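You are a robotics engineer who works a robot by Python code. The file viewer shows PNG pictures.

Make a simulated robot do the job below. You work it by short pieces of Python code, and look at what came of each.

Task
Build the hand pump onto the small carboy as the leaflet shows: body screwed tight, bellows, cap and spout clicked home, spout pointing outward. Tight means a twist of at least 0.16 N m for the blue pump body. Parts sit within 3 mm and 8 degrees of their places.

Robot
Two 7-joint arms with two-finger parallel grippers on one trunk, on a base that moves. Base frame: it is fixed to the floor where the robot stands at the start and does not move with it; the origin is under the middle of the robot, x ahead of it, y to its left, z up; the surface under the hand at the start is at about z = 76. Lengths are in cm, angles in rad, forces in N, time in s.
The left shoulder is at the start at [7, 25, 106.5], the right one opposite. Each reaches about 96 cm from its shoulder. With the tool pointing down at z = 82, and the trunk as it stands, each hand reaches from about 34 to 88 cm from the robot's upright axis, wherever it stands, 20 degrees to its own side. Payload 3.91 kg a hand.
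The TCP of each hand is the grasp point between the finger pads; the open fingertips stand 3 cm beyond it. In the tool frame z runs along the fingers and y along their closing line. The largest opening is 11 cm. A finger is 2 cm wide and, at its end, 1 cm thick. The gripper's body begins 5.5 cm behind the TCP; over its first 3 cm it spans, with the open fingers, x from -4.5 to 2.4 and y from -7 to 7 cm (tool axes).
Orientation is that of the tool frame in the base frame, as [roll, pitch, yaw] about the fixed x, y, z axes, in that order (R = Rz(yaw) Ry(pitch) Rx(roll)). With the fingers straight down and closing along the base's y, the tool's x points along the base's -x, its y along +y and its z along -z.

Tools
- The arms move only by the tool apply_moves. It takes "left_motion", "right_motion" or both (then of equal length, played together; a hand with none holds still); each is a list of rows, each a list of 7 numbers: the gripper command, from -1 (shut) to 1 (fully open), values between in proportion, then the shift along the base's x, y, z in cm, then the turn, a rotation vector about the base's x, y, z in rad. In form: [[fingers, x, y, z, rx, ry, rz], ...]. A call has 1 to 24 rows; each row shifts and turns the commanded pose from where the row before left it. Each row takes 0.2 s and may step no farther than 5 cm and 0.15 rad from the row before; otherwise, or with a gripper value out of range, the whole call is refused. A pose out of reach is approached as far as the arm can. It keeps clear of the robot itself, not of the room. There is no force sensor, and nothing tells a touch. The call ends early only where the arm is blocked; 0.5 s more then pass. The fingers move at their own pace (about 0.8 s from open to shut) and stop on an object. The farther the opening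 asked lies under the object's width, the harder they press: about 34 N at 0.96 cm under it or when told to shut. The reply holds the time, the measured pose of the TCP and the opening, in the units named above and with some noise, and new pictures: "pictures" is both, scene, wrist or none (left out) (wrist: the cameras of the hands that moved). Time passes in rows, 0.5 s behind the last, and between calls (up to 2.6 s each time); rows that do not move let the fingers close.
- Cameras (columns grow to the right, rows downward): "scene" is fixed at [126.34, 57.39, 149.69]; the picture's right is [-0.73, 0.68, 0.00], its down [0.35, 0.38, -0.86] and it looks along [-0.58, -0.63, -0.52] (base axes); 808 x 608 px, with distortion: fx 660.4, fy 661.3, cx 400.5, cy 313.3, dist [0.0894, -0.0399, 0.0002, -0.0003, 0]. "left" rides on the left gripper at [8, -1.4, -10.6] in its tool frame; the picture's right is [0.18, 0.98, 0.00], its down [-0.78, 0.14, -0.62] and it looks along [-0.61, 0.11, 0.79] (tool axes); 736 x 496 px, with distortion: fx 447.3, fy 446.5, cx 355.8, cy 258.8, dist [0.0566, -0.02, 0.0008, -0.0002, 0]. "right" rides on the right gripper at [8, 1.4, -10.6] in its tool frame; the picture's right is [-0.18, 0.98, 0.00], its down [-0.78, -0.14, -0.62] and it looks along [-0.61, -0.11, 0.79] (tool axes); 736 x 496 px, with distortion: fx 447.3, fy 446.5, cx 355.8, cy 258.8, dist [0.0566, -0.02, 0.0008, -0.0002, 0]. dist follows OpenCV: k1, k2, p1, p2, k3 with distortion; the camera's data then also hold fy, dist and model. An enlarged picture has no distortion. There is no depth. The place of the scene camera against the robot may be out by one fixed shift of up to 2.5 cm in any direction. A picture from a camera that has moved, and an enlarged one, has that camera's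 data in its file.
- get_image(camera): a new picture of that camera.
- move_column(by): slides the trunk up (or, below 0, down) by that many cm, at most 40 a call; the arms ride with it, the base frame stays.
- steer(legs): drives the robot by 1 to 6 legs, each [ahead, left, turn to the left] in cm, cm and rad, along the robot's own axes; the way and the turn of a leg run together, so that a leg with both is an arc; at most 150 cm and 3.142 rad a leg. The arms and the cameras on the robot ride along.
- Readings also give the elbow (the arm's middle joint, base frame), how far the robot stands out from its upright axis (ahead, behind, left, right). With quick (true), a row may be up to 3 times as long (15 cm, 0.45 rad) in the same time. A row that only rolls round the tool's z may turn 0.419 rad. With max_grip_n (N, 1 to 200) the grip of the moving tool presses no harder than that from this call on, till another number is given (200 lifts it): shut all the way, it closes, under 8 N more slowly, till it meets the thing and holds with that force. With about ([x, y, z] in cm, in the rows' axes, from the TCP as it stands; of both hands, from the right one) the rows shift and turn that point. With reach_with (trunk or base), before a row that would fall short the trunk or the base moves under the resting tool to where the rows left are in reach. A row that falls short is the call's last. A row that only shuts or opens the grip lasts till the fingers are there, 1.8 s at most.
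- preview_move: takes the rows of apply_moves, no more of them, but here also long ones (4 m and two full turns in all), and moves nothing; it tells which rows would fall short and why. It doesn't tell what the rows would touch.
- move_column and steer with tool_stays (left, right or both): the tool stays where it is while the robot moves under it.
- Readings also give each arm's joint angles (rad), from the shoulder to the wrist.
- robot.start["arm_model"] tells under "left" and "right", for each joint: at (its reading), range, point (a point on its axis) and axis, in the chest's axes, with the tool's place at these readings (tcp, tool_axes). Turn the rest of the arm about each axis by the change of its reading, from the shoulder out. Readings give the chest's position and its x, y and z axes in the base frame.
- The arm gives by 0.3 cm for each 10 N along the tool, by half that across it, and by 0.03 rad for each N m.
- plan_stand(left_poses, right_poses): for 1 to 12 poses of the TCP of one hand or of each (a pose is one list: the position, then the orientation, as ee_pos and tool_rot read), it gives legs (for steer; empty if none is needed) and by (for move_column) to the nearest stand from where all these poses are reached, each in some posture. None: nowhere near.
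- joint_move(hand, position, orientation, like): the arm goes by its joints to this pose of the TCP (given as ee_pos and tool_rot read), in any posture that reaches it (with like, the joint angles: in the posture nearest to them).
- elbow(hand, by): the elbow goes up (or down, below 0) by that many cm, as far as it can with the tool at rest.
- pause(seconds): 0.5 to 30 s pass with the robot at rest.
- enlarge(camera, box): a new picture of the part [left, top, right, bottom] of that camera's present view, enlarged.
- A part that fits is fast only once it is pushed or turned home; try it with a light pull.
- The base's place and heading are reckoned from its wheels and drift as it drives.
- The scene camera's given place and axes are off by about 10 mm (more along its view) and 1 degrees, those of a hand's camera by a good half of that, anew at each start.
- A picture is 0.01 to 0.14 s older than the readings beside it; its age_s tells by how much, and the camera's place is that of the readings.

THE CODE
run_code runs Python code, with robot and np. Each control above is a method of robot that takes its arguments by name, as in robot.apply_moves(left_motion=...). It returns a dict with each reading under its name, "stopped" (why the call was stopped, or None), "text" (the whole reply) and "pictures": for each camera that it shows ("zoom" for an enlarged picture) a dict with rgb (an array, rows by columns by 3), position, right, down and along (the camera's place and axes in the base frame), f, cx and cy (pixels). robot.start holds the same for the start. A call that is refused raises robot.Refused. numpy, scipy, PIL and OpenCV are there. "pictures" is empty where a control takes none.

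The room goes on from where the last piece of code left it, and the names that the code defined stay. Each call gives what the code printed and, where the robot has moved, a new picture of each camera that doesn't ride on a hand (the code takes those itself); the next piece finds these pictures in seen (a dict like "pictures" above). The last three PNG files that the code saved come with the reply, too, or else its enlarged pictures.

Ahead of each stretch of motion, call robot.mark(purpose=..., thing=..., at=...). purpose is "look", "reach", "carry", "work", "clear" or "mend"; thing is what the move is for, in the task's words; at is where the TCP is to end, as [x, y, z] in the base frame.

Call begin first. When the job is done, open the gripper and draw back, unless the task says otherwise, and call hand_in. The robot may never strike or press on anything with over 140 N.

Request:
begin()

```text
The code runs in /workdir/runs/start0.
t: 0.0
left_ee_pos: [59.53, 1.24, 127.82]
left_tool_rot: [3.139, -0.002, 3.141]
left_finger_gap: 10.99
left_joint angles: [2.21, 0.117, -1.527, 0.96, -1.084, 2.009, -2.173]
left_elbow: [38.89, 27.58, 130.46]
right_ee_pos: [46.09, -45.18, 124.97]
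right_tool_rot: [3.141, -0.003, 3.141]
right_finger_gap: 10.99
right_joint angles: [-0.101, 2.292, 0.478, 1.56, 2.314, -1.834, 0.311]
right_elbow: [11.47, -54.24, 133.4]
trunk travel left (down, up): [-50.0, 44.0]
robot x, y, heading: [0.18, -0.12, 0.003]
stands out: [65.3, 29.0, 35.0, 62.9]
chest position: [0.51, -0.21, 106.5]
chest axes: [[1.0, 0.0, -0.0034], [0.0, 1.0, 0.0015], [0.0034, -0.0015, 1.0]]
at 0 s; pictures: scene
```

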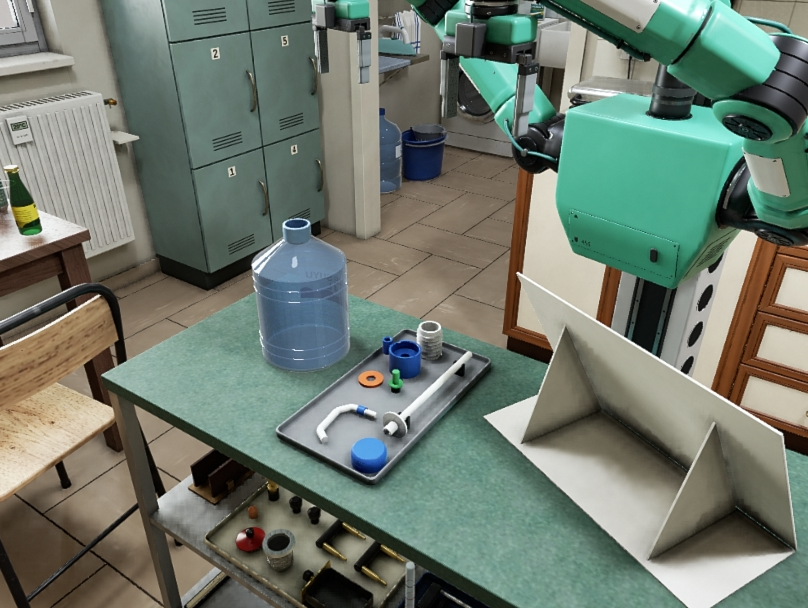

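```python
import numpy as np, cv2, json
from PIL import Image
print(robot.start.keys())
print(robot.start['text'])
print(robot.start['arm_model'])
P={}
def save(p,name):
    Image.fromarray(np.asarray(p['rgb']).astype('uint8')).save(name+'.png')
    P[name]=p
for c in ['left','right']:
    r=robot.get_image(camera=c)
    print(r['text'])
    p=r['pictures'][c]
    print({k:v for k,v in p.items() if k!='rgb'})
    save(p,c+'0')
r=robot.enlarge(camera='scene',box=[240,200,510,500])
save(r['pictures']['zoom'],'z0')
print({k:v for k,v in P['z0'].items() if k!='rgb'})
P['s0']=robot.start['pictures']['scene']
```

```text
dict_keys(['stopped', 'text', 't', 'left_ee_pos', 'left_tool_rot', 'left_finger_gap', 'left_joint angles', 'left_elbow', 'right_ee_pos', 'right_tool_rot', 'right_finger_gap', 'right_joint angles', 'right_elbow', 'trunk travel left (down, up)', 'robot x, y, heading', 'stands out', 'chest position', 'chest axes', 'pictures', 'arm_model'])
t: 0.0
left_ee_pos: [59.53, 1.24, 127.82]
left_tool_rot: [3.139, -0.002, 3.141]
left_finger_gap: 10.99
left_joint angles: [2.21, 0.117, -1.527, 0.96, -1.084, 2.009, -2.173]
left_elbow: [38.89, 27.58, 130.46]
right_ee_pos: [46.09, -45.18, 124.97]
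right_tool_rot: [3.141, -0.003, 3.141]
right_finger_gap: 10.99
right_joint angles: [-0.101, 2.292, 0.478, 1.56, 2.314, -1.834, 0.311]
right_elbow: [11.47, -54.24, 133.4]
trunk travel left (down, up): [-50.0, 44.0]
robot x, y, heading: [0.18, -0.12, 0.003]
stands out: [65.3, 29.0, 35.0, 62.9]
chest position: [0.51, -0.21, 106.5]
chest axes: [[1.0, 0.0, -0.0034], [0.0, 1.0, 0.0015], [0.0034, -0.0015, 1.0]]
{'left': {'at': [2.20994, 0.11746, -1.52646, 0.95993, -1.08385, 2.0094, -2.17381], 'range': [[-1.15192, 2.96706], [-0.40143, 2.56563], [-2.56563, 2.56563], [0.03491, 2.51327], [-2.86234, 2.86234], [-2.00713, 2.00713], [-3.00197, 3.00197]], 'point': [[6.64, 17.6, 0.03], [6.64, 25.16, 0.02], [16.18, 26.58, 7.16], [38.58, 27.9, 24.03], [45.86, 20.41, 29.96], [58.71, 1.67, 40.76], [58.75, 1.66, 35.26]], 'axis': [[0.0, -1.0, 0.0015], [-0.5992, 0.0012, 0.8006], [-0.7951, -0.1181, -0.5949], [0.6028, -0.0453, -0.7966], [-0.511, 0.7448, -0.4291], [0.8236, 0.5672, 0.0036], [-0.0058, 0.002, 1.0]], 'slides': [False, False, False, False, False, False, False], 'tcp': [58.82, 1.64, 21.76], 'tool_axes': [[-1.0, -0.0001, -0.0058], [-0.0001, 1.0, -0.002], [0.0058, -0.002, -1.0]]}, 'right': {'at': [-0.10105, 2.29144, 0.47892, 1.56032, 2.31396, -1.83382, 0.31119], 'range': [[-1.15192, 2.96706], [-0.40143, 2.56563], [-2.56563, 2.56563], [0.03491, 2.51327], [-2.86234, 2.86234], [-2.00713, 2.00713], [-3.00197, 3.00197]], 'point': [[6.64, -17.28, 0.08], [6.64, -24.84, 0.09], [7.42, -33.84, 7.99], [11.05, -54.24, 26.93], [22.03, -52.24, 31.37], [45.11, -44.77, 38.02], [45.14, -44.79, 32.52]], 'axis': [[0.0, -1.0, 0.0015], [-0.9952, 0.0002, 0.0975], [0.0644, -0.7503, 0.6579], [-0.3936, 0.5867, 0.7077], [0.9176, 0.2966, 0.2645], [0.3066, -0.9518, 0.0036], [0.0056, -0.002, -1.0]], 'slides': [False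, False, False, False, False, False, False], 'tcp': [45.22, -44.81, 19.02], 'tool_axes': [[-1.0, -0.0004, -0.0056], [-0.0004, 1.0, -0.002], [0.0056, -0.002, -1.0]]}}
taken
{'position': array([ 51.86,  -0.17, 138.41]), 'right': array([-0.1788,  0.9839,  0.0014]), 'down': array([0.7757, 0.1401, 0.6152]), 'along': array([ 0.6051,  0.1111, -0.7884]), 'f': 447.3, 'cx': 355.8, 'cy': 258.8, 'fy': 446.5, 'dist': array([ 0.0566, -0.02  ,  0.0008, -0.0002,  0.    ]), 'model': 'radial', 'age_s': 0.036}
taken
{'position': array([ 37.96, -43.81, 135.64]), 'right': array([1.784e-01, 9.840e-01, 2.000e-04]), 'down': array([ 0.7756, -0.1407,  0.6153]), 'along': array([ 0.6055, -0.1096, -0.7883]), 'f': 447.3, 'cx': 355.8, 'cy': 258.8, 'fy': 446.5, 'dist': array([ 0.0566, -0.02  ,  0.0008, -0.0002,  0.    ]), 'model': 'radial', 'age_s': 0.047}
{'position': array([126.34,  57.39, 149.69]), 'right': array([-0.7316,  0.6817,  0.    ]), 'down': array([ 0.3521,  0.3779, -0.8563]), 'along': array([-0.5838, -0.6265, -0.5165]), 'f': 1350.0, 'cx': 455.4, 'cy': 230.7, 'age_s': 0.063}
at 0 s; pictures: left0.png, right0.png, z0.png
```

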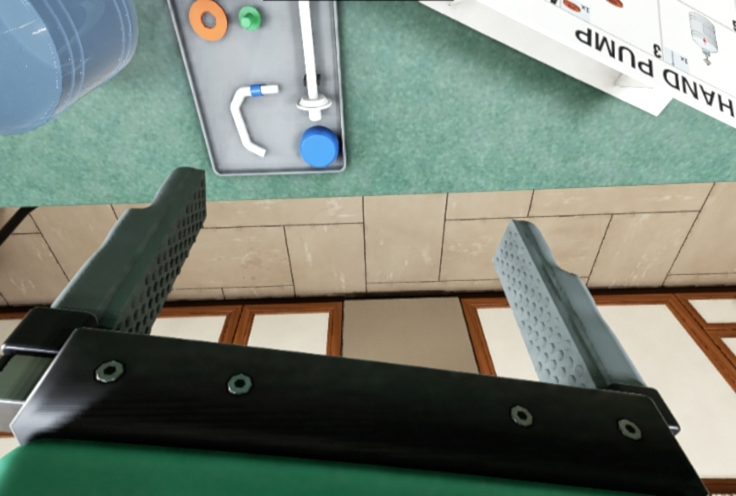

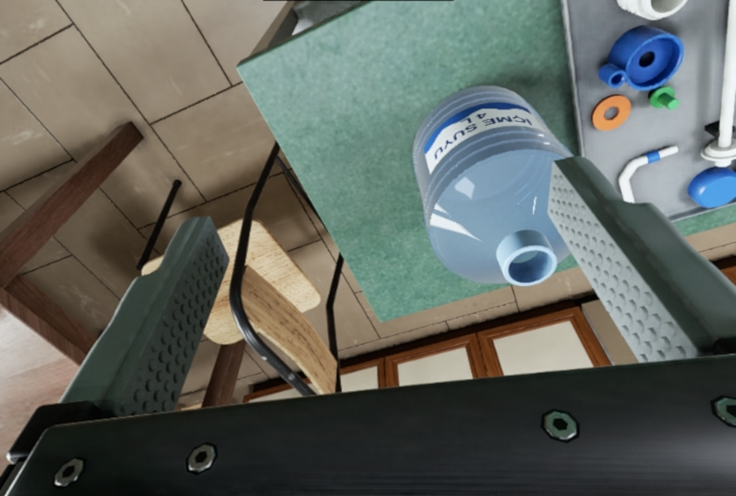

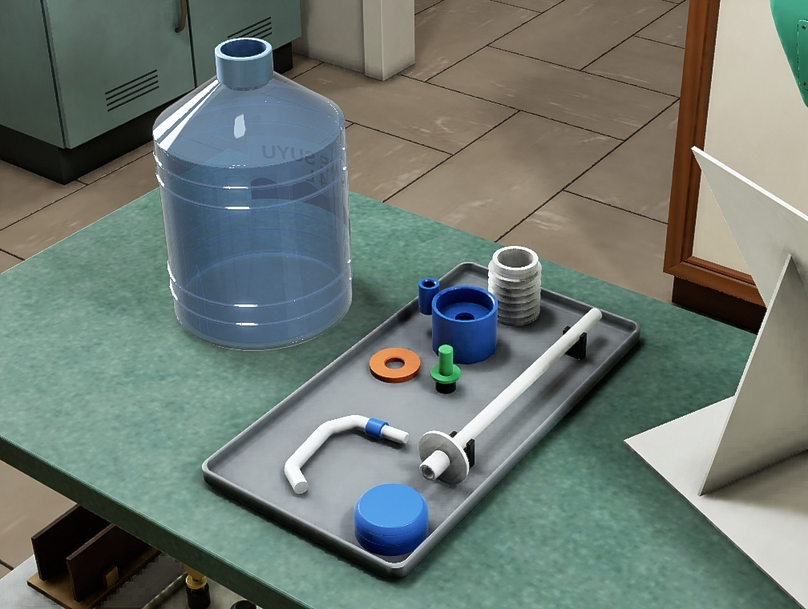

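```python
from scipy.spatial.transform import Rotation as Rot
def ray(p,u,v):
    f=p['f']; fy=p.get('fy',f)
    K=np.array([[f,0,p['cx']],[0,fy,p['cy']],[0,0,1.]])
    d=p.get('dist',None)
    d=np.zeros(5) if d is None else np.array(d,float)
    x,y=cv2.undistortPoints(np.array([[[u,v]]],float),K,d)[0,0]
    r=x*np.array(p['right'])+y*np.array(p['down'])+np.array(p['along'])
    return np.array(p['position'],float), r/np.linalg.norm(r)
def onz(p,u,v,z):
    o,r=ray(p,u,v); return o+r*(z-o[2])/r[2]
def proj(p,X):
    X=np.atleast_2d(np.array(X,float))-np.array(p['position'])
    M=np.array([p['right'],p['down'],p['along']])
    c=X@M.T
    f=p['f']; fy=p.get('fy',f)
    K=np.array([[f,0,p['cx']],[0,fy,p['cy']],[0,0,1.]])
    d=p.get('dist',None)
    d=np.zeros(5) if d is None else np.array(d,float)
    return cv2.projectPoints(c,np.zeros(3),np.zeros(3),K,d)[0][:,0].squeeze()
def tri(*obs):
    A=np.zeros((3,3));b=np.zeros(3);R=[]
    for p,u,v in obs:
        o,r=ray(p,u,v);M=np.eye(3)-np.outer(r,r);A+=M;b+=M@o;R.append((M,o))
    X=np.linalg.solve(A,b)
    return X.round(2),[round(float(np.linalg.norm(M@(X-o))),2) for M,o in R]
np.set_printoptions(precision=3,suppress=True,linewidth=160)
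s=P['s0'];z=P['z0'];L=P['left0'];R_=P['right0']
print('washer',tri((z,395,363),(L,208,19),(R_,611,112)), tri((L,208,19),(R_,611,112)))
print('neck',tri((z,244,48),(R_,531,266)))
print('cap',tri((z,392,507),(L,320,147)))
print('green top',tri((z,446,348),(L,247,21),(R_,674,104)))
print('ring',tri((z,376,428),(L,257,90),(R_,653,157)),tri((L,257,90),(R_,653,157)))
for px in [(484,416),(523,442),(650,558),(797,550),(102,376),(255,290)]:
    print(px,onz(s,*px,76))
print('topleft corner',tri((s,518,273),(L,400,0)))
print(tri((s,484,416),(L,660,114)))
for b,n in [([420,0,736,130],'za'),]:
    r=robot.enlarge(camera='left',box=b); save(r['pictures']['zoom'],n)
r=robot.enlarge(camera='scene',box=[350,300,490,420]); save(r['pictures']['zoom'],'z1')
r=robot.enlarge(camera='scene',box=[290,380,430,490]); save(r['pictures']['zoom'],'z2')
```

```text
washer (array([ 65.06, -15.6 ,  78.47]), [0.44, 0.51, 0.68]) (array([ 65.17, -15.35,  77.77]), [0.51, 0.51])
neck (array([ 66.64, -32.76, 103.46]), [0.27, 0.27])
cap (array([78.34, -0.57, 80.32]), [0.33, 0.33])
green top (array([ 63.68, -10.45,  82.16]), [0.44, 0.46, 0.61])
ring (array([72.21, -9.48, 78.95]), [0.51, 0.32, 0.63]) (array([72.19, -9.22, 78.6 ]), [0.41, 0.41])
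(484, 416) [55.774  2.65  76.   ]
(523, 442) [56.056 11.183 76.   ]
(650, 558) [61.545 36.242 76.   ]
(797, 550) [45.944 48.422 76.   ]
(102, 376) [ 98.424 -53.116  76.   ]
(255, 290) [ 60.34  -62.173  76.   ]
topleft corner (array([ 55.4 ,   4.72, 104.34]), [1.35, 1.35])
(array([67.83, 22.5 , 97.81]), [8.83, 8.83])
at 0 s; pictures: za.png, z1.png, z2.png
```

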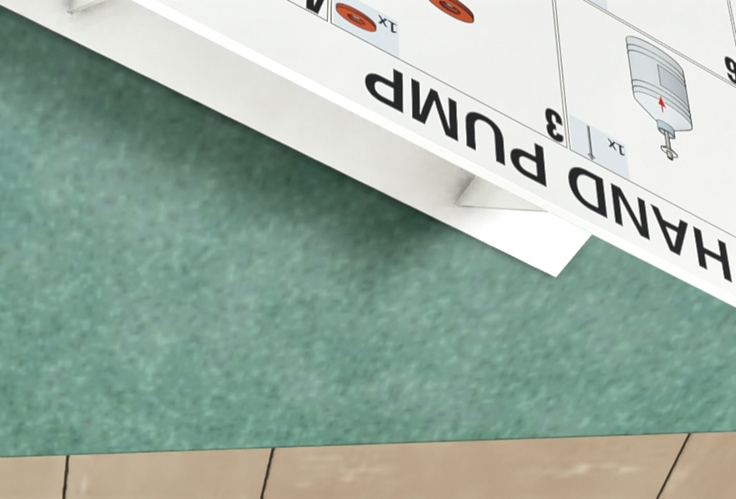

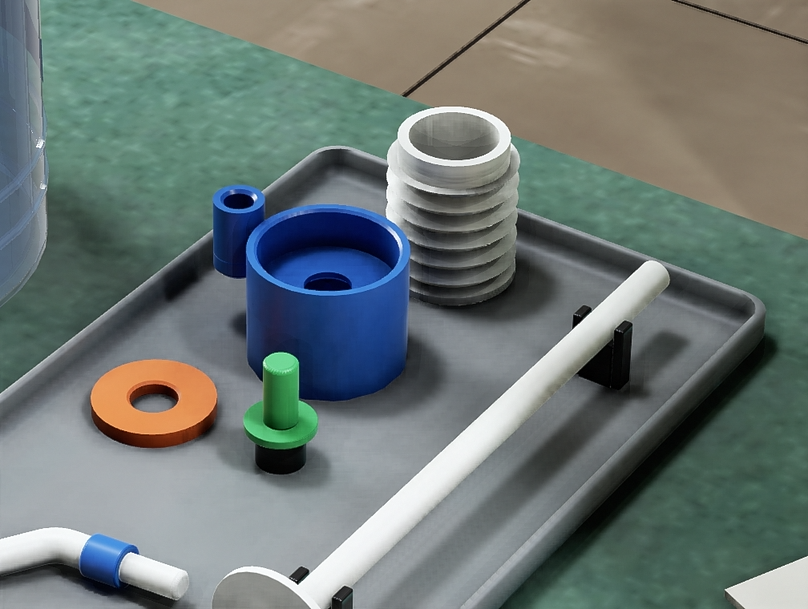

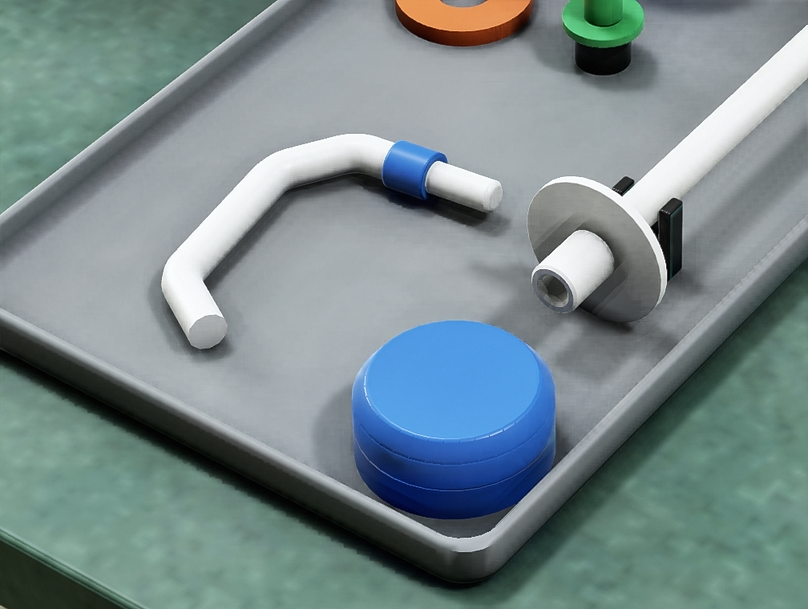

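```python
print(onz(L,660,114,76.2), onz(s,690,606,76.2))
for zz in [96,98,100,102,104,106]:
    print(zz,onz(s,518,273,zz),onz(s,783,432,zz),onz(L,475,0,zz),onz(L,735,128,zz))
def Rof(rpy): return Rot.from_euler('xyz',rpy)
st=robot.start
def rows_to(p0,R0,p1,R1,g,n=None,step=4.0,rstep=0.12):
    d=np.array(p1,float)-np.array(p0,float); rv=(R1*R0.inv()).as_rotvec()
    if n is None: n=int(max(1,np.ceil(np.linalg.norm(d)/step),np.ceil(np.linalg.norm(rv)/rstep)))
    return [[g,*(d/n),*(rv/n)] for i in range(n)]
R0=Rof(st['left_tool_rot'])
for p1,yaw in [([36,22,127.8],-0.2),([35,25,124],-0.3)]:
    rows=rows_to(st['left_ee_pos'],R0,p1,Rot.from_rotvec([0,0,yaw])*R0,1)
    print(robot.preview_move(left_motion=rows)['text'])
```

```text
[67.077 45.43  76.2  ] [64.551 43.048 76.2  ]
96 [41.379 -3.705 96.   ] [50.969 43.243 96.   ] [56.198 10.592 96.   ] [62.306 38.635 96.   ]
98 [44.544 -1.429 98.   ] [53.777 43.77  98.   ] [55.993 10.085 98.   ] [61.813 36.805 98.   ]
100 [ 47.709   0.847 100.   ] [ 56.585  44.297 100.   ] [ 55.789   9.577 100.   ] [ 61.32   34.975 100.   ]
102 [ 50.873   3.122 102.   ] [ 59.392  44.824 102.   ] [ 55.584   9.07  102.   ] [ 60.828  33.145 102.   ]
104 [ 54.038   5.398 104.   ] [ 62.2    45.351 104.   ] [ 55.38    8.562 104.   ] [ 60.335  31.315 104.   ]
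106 [ 57.203   7.674 106.   ] [ 65.007  45.878 106.   ] [ 55.175   8.055 106.   ] [ 59.843  29.485 106.   ]
every row is in reach
every row is in reach
at 0 s; pictures: scene
```

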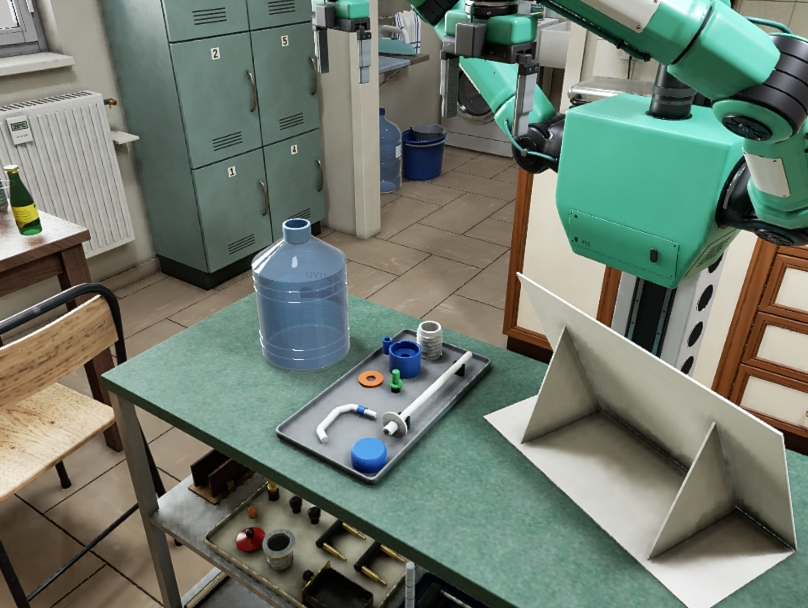

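```python
S=dict(st)
def upd(r):
    global S
    S=r
    print('t',r['t'],'stopped',r['stopped'])
    for h in ['left','right']:
        print(h,r[h+'_ee_pos'],r[h+'_tool_rot'],'gap',r[h+'_finger_gap'],'q',r[h+'_joint angles'],'elb',r[h+'_elbow'])
    return r
robot.mark(purpose='look',thing='leaflet',at=[37,27,125])
rows=rows_to(st['left_ee_pos'],R0,[37,27,125],Rot.from_rotvec([0,0,-0.3])*R0,1)
r=upd(robot.apply_moves(left_motion=rows,pictures='wrist'))
save(r['pictures']['left'],'left1')
im=Image.fromarray(P['left1']['rgb']).rotate(180); im.save('left1r.png')
```

```text
t 3.0 stopped None
left [36.96, 27.21, 124.87] [3.139, -0.001, 2.845] gap 10.99 q [2.555, 0.944, -1.677, 1.908, -0.756, 2.002, -2.321] elb [21.17, 56.26, 127.7]
right [46.03, -45.04, 125.05] [3.141, -0.003, 3.141] gap 10.99 q [-0.105, 2.292, 0.478, 1.559, 2.314, -1.833, 0.309] elb [11.64, -54.44, 133.31]
at 3 s; pictures: scene, left1.png, left1r.png
```

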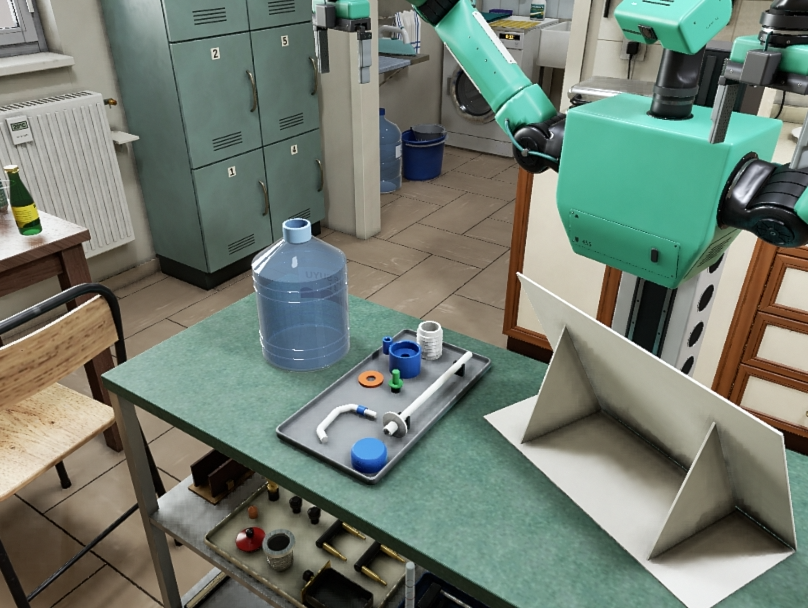

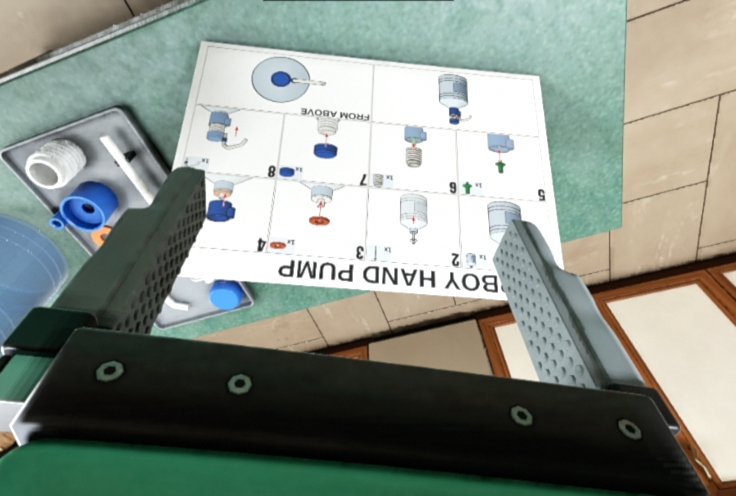

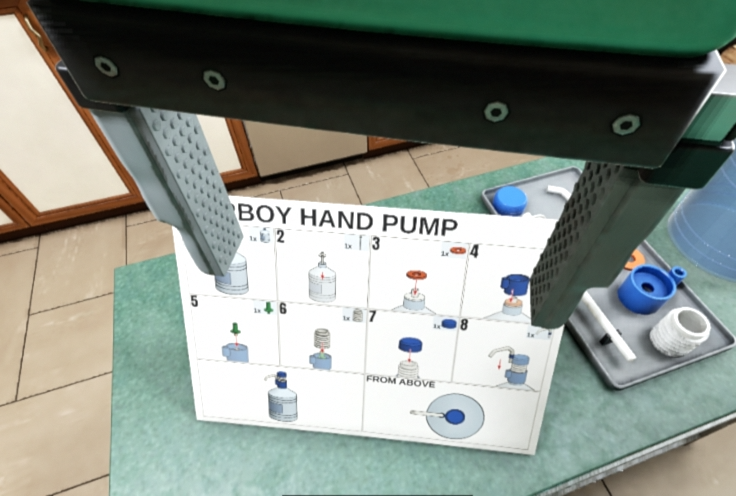

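```python
def zoom(cam,box,name,rot=False):
    r=robot.enlarge(camera=cam,box=box); p=r['pictures']['zoom']; P[name]=p
    im=Image.fromarray(p['rgb'])
    if rot: im=im.rotate(180)
    im.save(name+'.png'); return p
zoom('left',[360,120,560,280],'lf1',True)
zoom('left',[175,105,375,265],'lf2',True)
zoom('left',[230,40,500,135],'lf3',True)
```

```text
at 3 s; pictures: lf1.png, lf2.png, lf3.png
```

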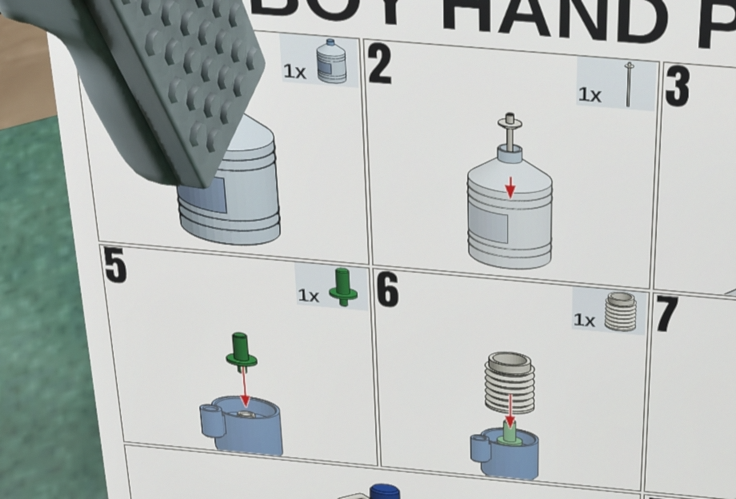

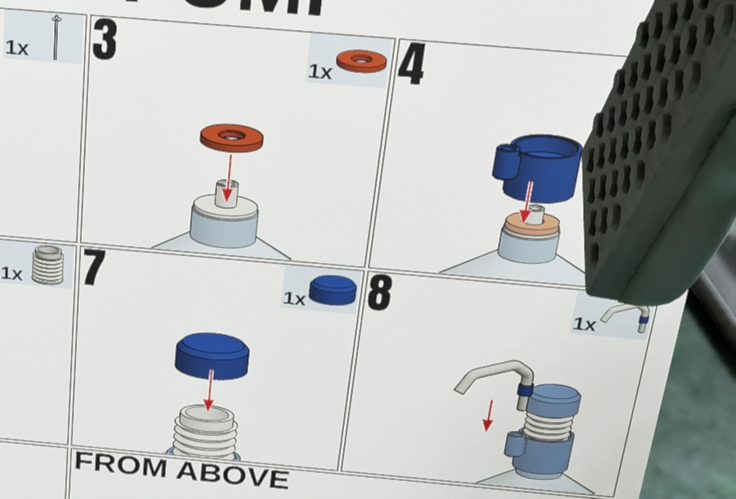

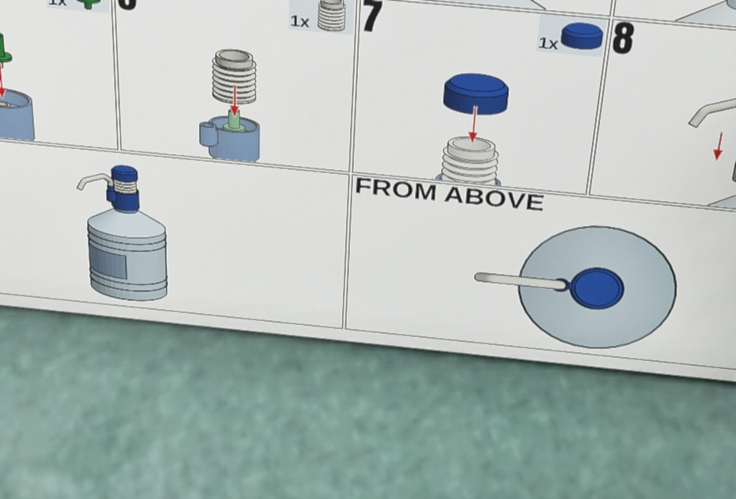

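```python
zoom('left',[420,65,490,135],'lf4',True)
zoom('left',[185,170,345,240],'lf5',True)
zoom('left',[0,105,170,260],'lt1',True)
```

```text
at 3 s; pictures: lf4.png, lf5.png, lt1.png
```

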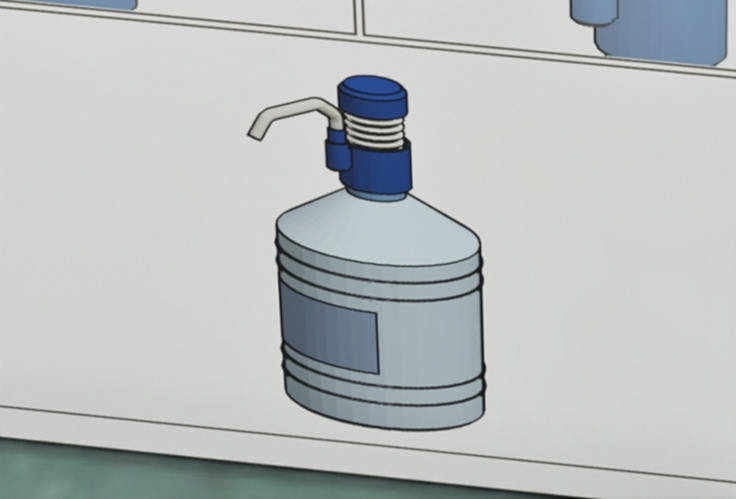

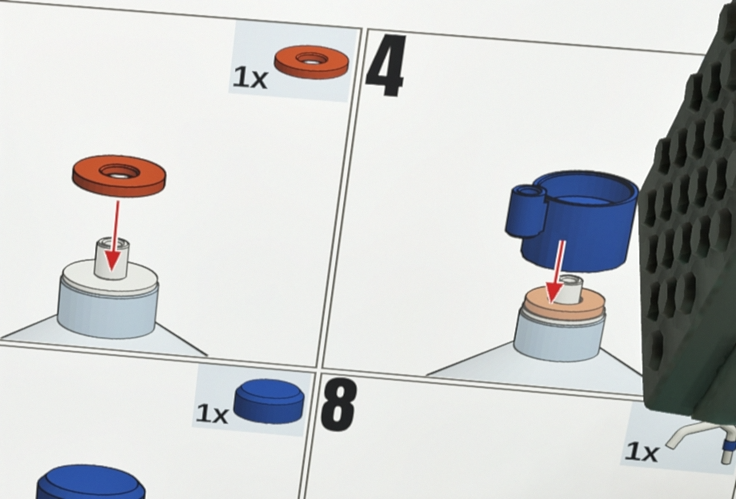

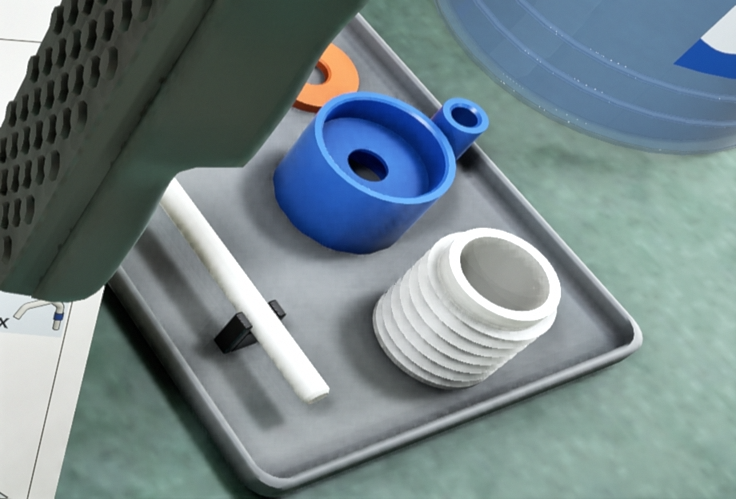

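```python
zoom('right',[580,0,736,130],'rt1')
zoom('right',[590,110,736,220],'rt2')
zoom('right',[470,210,600,300],'rt3')
```

```text
at 3 s; pictures: rt1.png, rt2.png, rt3.png
```

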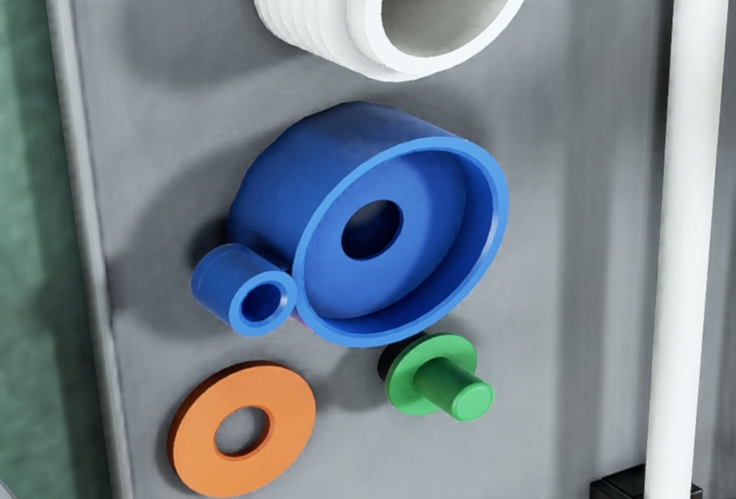

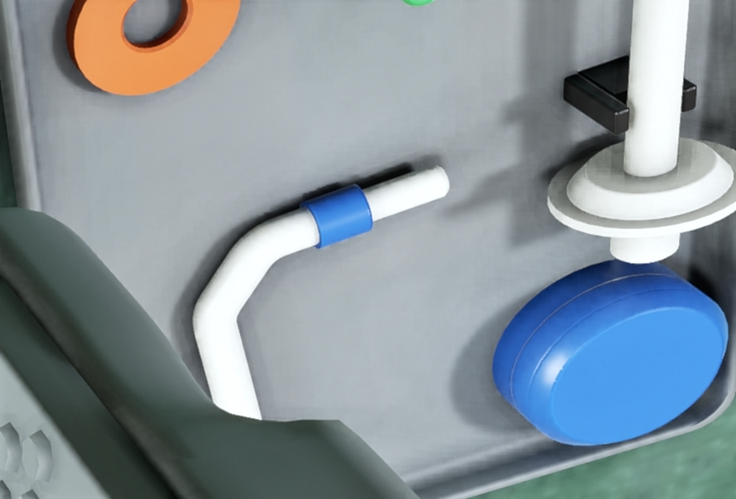

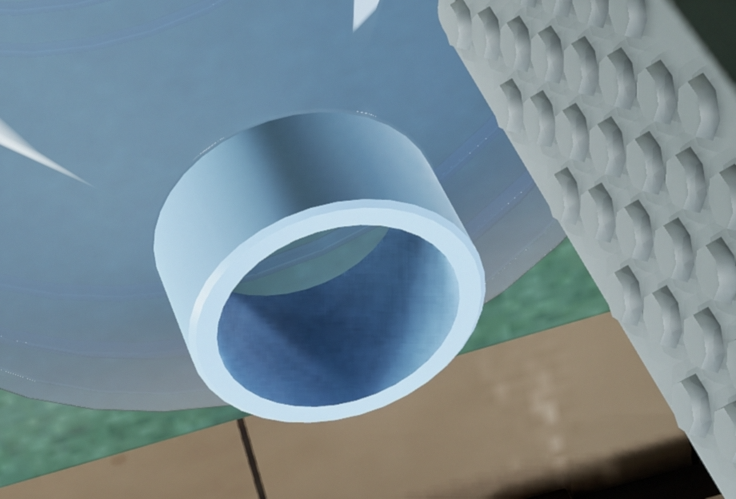

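```python
for i in range(6):
    r=robot.get_image(camera='right'); p=r['pictures']['right']
    print(p['position'],p['along'],p['right'])
print(r.keys())
zoom('scene',[260,200,340,260],'sn0')
zoom('scene',[290,10,400,95],'sf0')
zoom('scene',[235,250,375,385],'sc0')
for n in ['sn0','sf0','sc0','rt1','rt3']: print(n,{k:v for k,v in P[n].items() if k in('f','cx','cy','position','along')},P[n]['rgb'].shape)
```

```text
[ 38.06 -43.65 135.69] [ 0.604 -0.107 -0.789] [0.176 0.984 0.002]
[ 38.06 -43.65 135.69] [ 0.604 -0.107 -0.789] [0.176 0.984 0.002]
[ 38.06 -43.65 135.69] [ 0.604 -0.107 -0.789] [0.176 0.984 0.002]
[ 38.06 -43.65 135.69] [ 0.604 -0.107 -0.789] [0.176 0.984 0.002]
[ 38.06 -43.65 135.69] [ 0.604 -0.107 -0.789] [0.176 0.984 0.002]
[ 38.06 -43.65 135.69] [ 0.604 -0.107 -0.789] [0.176 0.984 0.002]
dict_keys(['stopped', 'text', 'taken', 'pictures'])
sn0 {'position': array([126.34,  57.39, 149.69]), 'along': array([-0.584, -0.626, -0.516]), 'f': 6707.8, 'cx': 1420.7, 'cy': 1146.3} (609, 808, 3)
sf0 {'position': array([126.34,  57.39, 149.69]), 'along': array([-0.584, -0.626, -0.516]), 'f': 4883.3, 'cx': 809.5, 'cy': 2203.5} (609, 808, 3)
sc0 {'position': array([126.34,  57.39, 149.69]), 'along': array([-0.584, -0.626, -0.516]), 'f': 2987.0, 'cx': 833.8, 'cy': 285.6} (609, 808, 3)
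rt1 {'position': array([ 38.06, -43.65, 135.69]), 'along': array([ 0.604, -0.107, -0.789]), 'f': 1747.0, 'cx': -732.3, 'cy': 989.0} (499, 736, 3)
rt3 {'position': array([ 38.06, -43.65, 135.69]), 'along': array([ 0.604, -0.107, -0.789]), 'f': 2486.1, 'cx': -617.3, 'cy': 270.6} (499, 736, 3)
at 3 s; pictures: sn0.png, sf0.png, sc0.png
```

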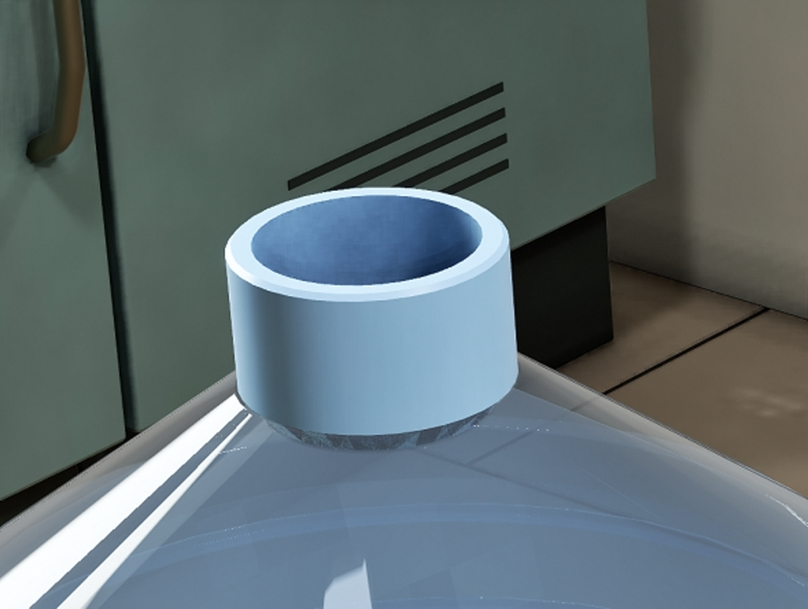

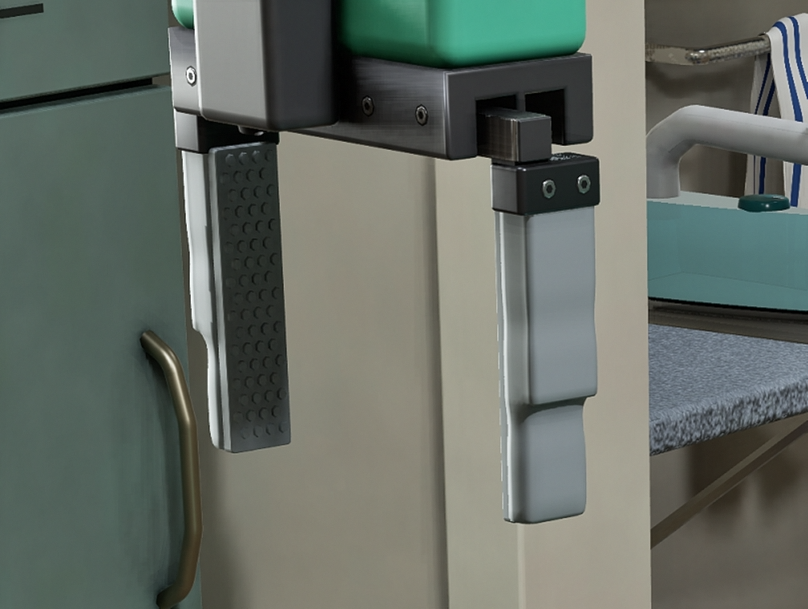

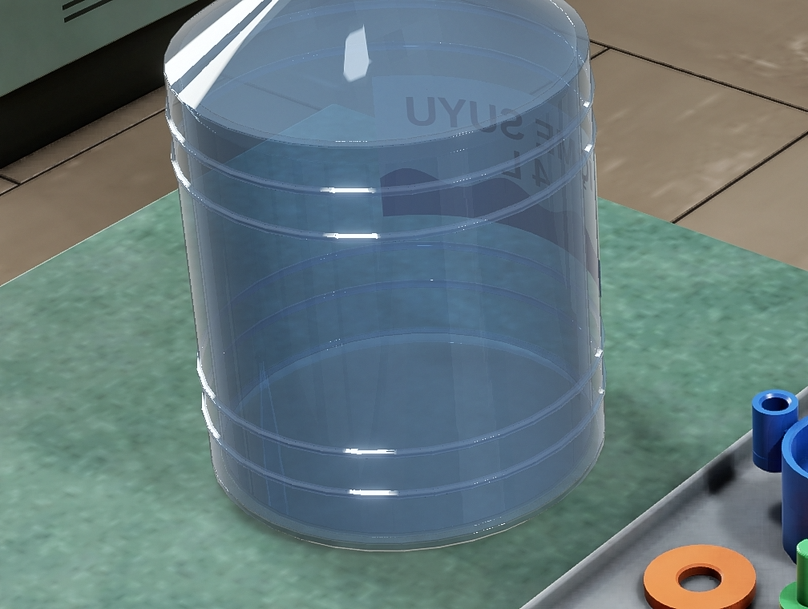

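```python
def tool2base(r,h,X):
    return Rof(r[h+'_tool_rot']).apply(X)+np.array(r[h+'_ee_pos'])
C=[[sx,sy*5.495,3] for sy in(-1,1) for sx in(-1,1)]
print(C)
print(proj(P['sf0'],tool2base(S,'right',C)))
print(proj(P['right0'],tool2base(st,'right',C)))
print(proj(P['left0'],tool2base(st,'left',C)))
zoom('right',[140,195,260,290],'rf1')
zoom('right',[520,140,640,235],'rf2')
zoom('scene',[680,80,790,165],'sf1')
print(proj(P['rf1'],tool2base(S,'right',C)))
print(proj(P['rf2'],tool2base(S,'right',C)))
print(proj(P['sf1'],tool2base(S,'left',C)))
S1=S
```

```text
[[-1, -5.495, 3], [1, -5.495, 3], [-1, 5.495, 3], [1, 5.495, 3]]
[[217.59  487.883]
 [278.178 476.558]
 [485.352 557.459]
 [546.805 544.835]]
[[220.555 248.898]
 [199.744 204.183]
 [517.426 204.509]
 [520.241 152.216]]
[[193.641 194.348]
 [190.794 139.87 ]
 [496.522 241.077]
 [518.328 194.713]]
[[ 454.022  272.706]
 [ 345.329   35.604]
 [2016.706   39.308]
 [2029.714 -236.45 ]]
[[-1529.341   560.682]
 [-1638.598   322.351]
 [   41.444   326.073]
 [   54.519    48.886]]
[[263.401 508.902]
 [340.698 494.235]
 [783.512 690.195]
 [864.061 672.339]]
at 3 s; pictures: rf1.png, rf2.png, sf1.png
```

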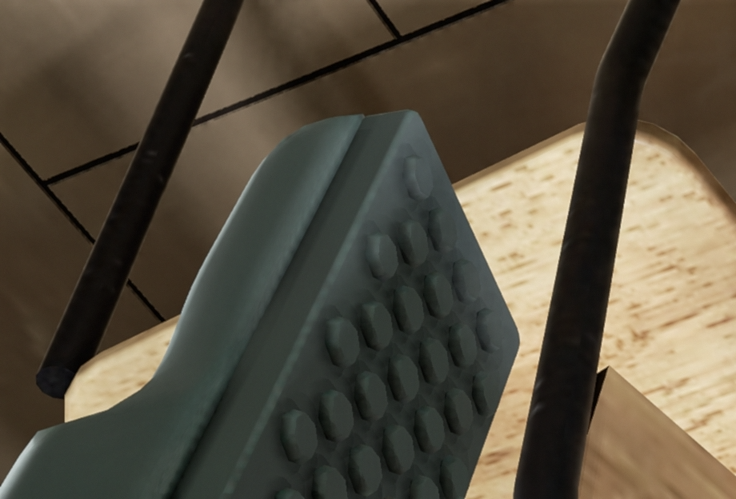

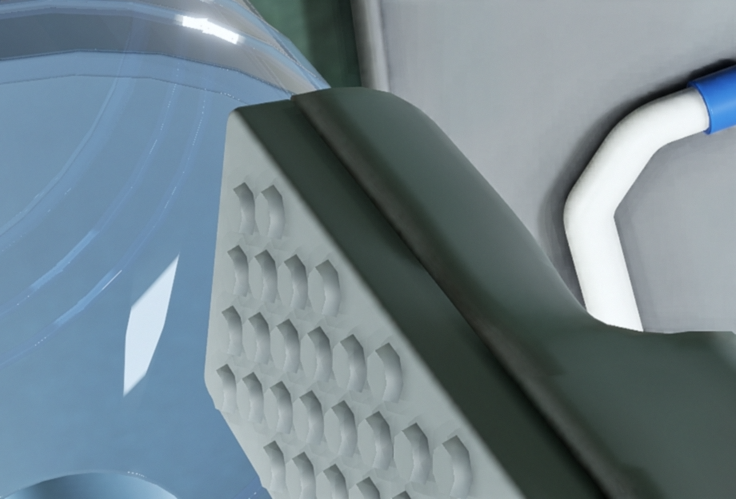

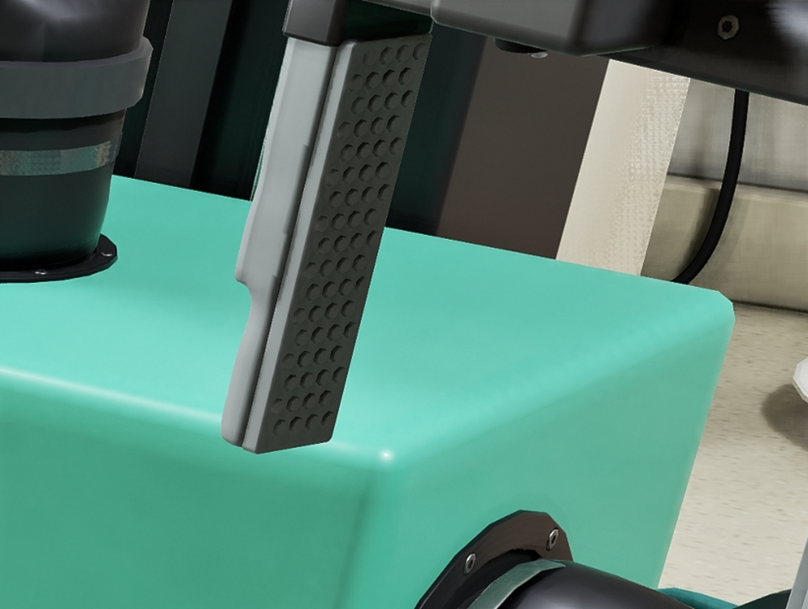

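```python
zoom('left',[140,150,260,245],'lfa')
zoom('left',[460,200,580,295],'lfb')
zoom('left',[160,255,280,335],'lt2')
```

```text
at 3 s; pictures: lfa.png, lfb.png, lt2.png
```

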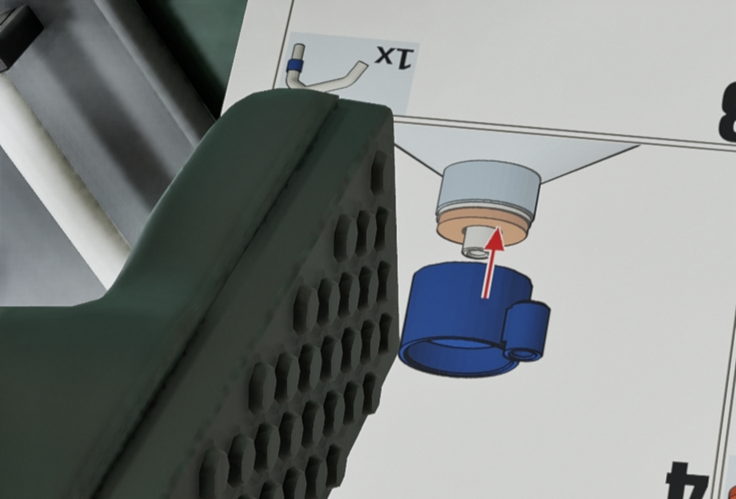

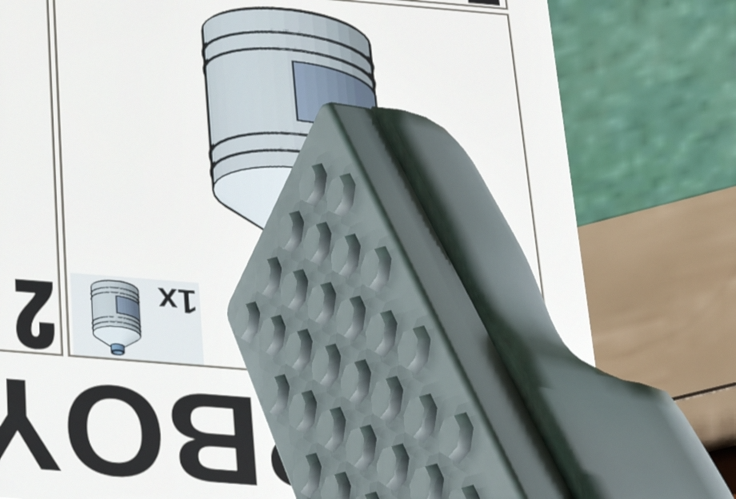

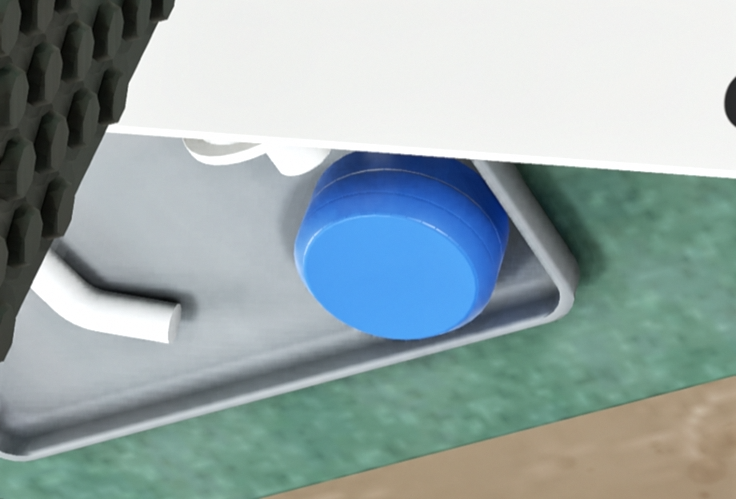

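```python
from scipy.optimize import least_squares
from scipy.ndimage import map_coordinates, gaussian_filter
# registry: picture name -> (camera, stop id); stop id -> readings
STOP={0:st,1:S1}
META={}
for n in ['s0','z0','z1','z2','sn0','sf0','sc0','sf1']: META[n]=('scene',1)
META['left0']=('left',0);META['right0']=('right',0)
for n in ['left1','lt1','lt2','lfa','lfb']: META[n]=('left',1)
for n in ['rt1','rt2','rt3','rf1','rf2']: META[n]=('right',1)
def axes(p): return np.array([p['right'],p['down'],p['along']],float).T
def ortho(M):
    U,_,V=np.linalg.svd(M); return U@V
def toolpose(k,h):
    r=STOP[k]; return np.array(r[h+'_ee_pos'],float),Rof(r[h+'_tool_rot']).as_matrix()
NOM={}
for h,n in [('left','left0'),('right','right0')]:
    t,Rm=toolpose(0,h); NOM[h]=(Rm.T@(P[n]['position']-t),ortho(Rm.T@axes(P[n])))
    print(h,NOM[h])
for h,n in [('left','left1'),('right','rt1')]:
    t,Rm=toolpose(1,h); print(h,Rm.T@(P[n]['position']-t),ortho(Rm.T@axes(P[n])))
NOM['scene']=(np.array(P['s0']['position'],float),ortho(axes(P['s0'])))
```

```text
left (array([  7.69 ,  -1.387, -10.578]), array([[ 0.179, -0.774, -0.607],
       [ 0.984,  0.142,  0.109],
       [ 0.002, -0.616,  0.787]]))
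right (array([  8.163,   1.371, -10.645]), array([[-0.178, -0.774, -0.608],
       [ 0.984, -0.14 , -0.11 ],
       [-0.   , -0.618,  0.786]]))
left [  7.81   -1.415 -10.536] [[ 0.178 -0.776 -0.605]
 [ 0.984  0.142  0.108]
 [ 0.002 -0.614  0.789]]
right [  8.003   1.392 -10.615] [[-0.176 -0.775 -0.607]
 [ 0.984 -0.139 -0.107]
 [-0.002 -0.616  0.788]]
at 3 s; pictures: none, as the robot has not moved
```

```python
for n in ['left1','lt1','lfa']: print(n,P[n]['position'],P[n]['along'],P[n]['right'])
p=robot.get_image(camera='right')['pictures']['right']; P['right1']=p; META['right1']=('right',1)
a=cv2.cvtColor(P['right0']['rgb'],cv2.COLOR_RGB2GRAY);b=cv2.cvtColor(p['rgb'],cv2.COLOR_RGB2GRAY)
pts=np.array([[531,266],[611,112],[646,58],[238,66],[382,320],[653,157],[560,425]],np.float32)
q,_,_=cv2.calcOpticalFlowPyrLK(a,b,pts,None,winSize=(41,41))
print(q-pts)
X=[[66.64,-32.76,103.46],[65.06,-15.6,78]]
print(proj(p,X)-proj(P['right0'],X))
print(S1['text'])
am=st['arm_model']
def fk(h,q,r):
    m=am[h]; T=np.eye(4)
    for i in range(7):
        Rm=Rot.from_rotvec(np.array(m['axis'][i])/np.linalg.norm(m['axis'][i])*(q[i]-m['at'][i])).as_matrix()
        A=np.eye(4);A[:3,:3]=Rm;A[:3,3]=np.array(m['point'][i])-Rm@np.array(m['point'][i]);T=T@A
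    tcp=T[:3,:3]@np.array(m['tcp'])+T[:3,3]; Rt=T[:3,:3]@np.array(m['tool_axes']).T
    Cx=np.array(r['chest axes']).T
    return Cx@tcp+np.array(r['chest position']),ortho(Cx@Rt)
for k in (0,1):
  for h in ('left','right'):
    t,Rm=fk(h,STOP[k][h+'_joint angles'],STOP[k]); print(k,h,t,Rot.from_matrix(Rm).as_euler('xyz'),STOP[k][h+'_ee_pos'],STOP[k][h+'_tool_rot'])
```

```text
left1 [ 29.08  28.11 135.41] [ 0.61  -0.071 -0.789] [0.117 0.993 0.001]
lt1 [ 29.08  28.11 135.41] [ 0.61  -0.071 -0.789] [0.117 0.993 0.001]
lfa [ 29.08  28.11 135.41] [ 0.61  -0.071 -0.789] [0.117 0.993 0.001]
[[-0.757  0.252]
 [-1.098  0.699]
 [-1.076  0.838]
 [-0.405  0.579]
 [-0.237  0.612]
 [-0.965  0.547]
 [-0.031  0.01 ]]
[[-3.213  0.121]
 [-2.924  0.791]]
t: 3.0
left_ee_pos: [36.96, 27.21, 124.87]
left_tool_rot: [3.139, -0.001, 2.845]
left_finger_gap: 10.99
left_joint angles: [2.555, 0.944, -1.677, 1.908, -0.756, 2.002, -2.321]
left_elbow: [21.17, 56.26, 127.7]
right_ee_pos: [46.03, -45.04, 125.05]
right_tool_rot: [3.141, -0.003, 3.141]
right_finger_gap: 10.99
right_joint angles: [-0.105, 2.292, 0.478, 1.559, 2.314, -1.833, 0.309]
right_elbow: [11.64, -54.44, 133.31]
left joints allow a turn about the tool's z of: [0.698, -5.585]
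trunk travel left (down, up): [-50.0, 44.0]
robot x, y, heading: [0.18, -0.12, 0.003]
stands out: [51.0, 29.0, 63.7, 62.8]
chest position: [0.29, -0.06, 106.46]
chest axes: [[1.0, 0.0001, -0.0025], [-0.0001, 1.0, 0.0003], [0.0025, -0.0003, 1.0]]
0 left [ 59.408   1.374 128.045] [-3.142  0.003 -3.141] [59.53, 1.24, 127.82] [3.139, -0.002, 3.141]
0 right [ 45.796 -45.065 125.294] [-3.141  0.002  3.141] [46.09, -45.18, 124.97] [3.141, -0.003, 3.141]
1 left [ 36.635  27.287 124.981] [3.139 0.002 2.844] [36.96, 27.21, 124.87] [3.139, -0.001, 2.845]
1 right [ 45.668 -44.903 125.218] [-3.14 -0.   -3.14] [46.03, -45.04, 125.05] [3.141, -0.003, 3.141]
at 3 s; pictures: none, as the robot has not moved
```

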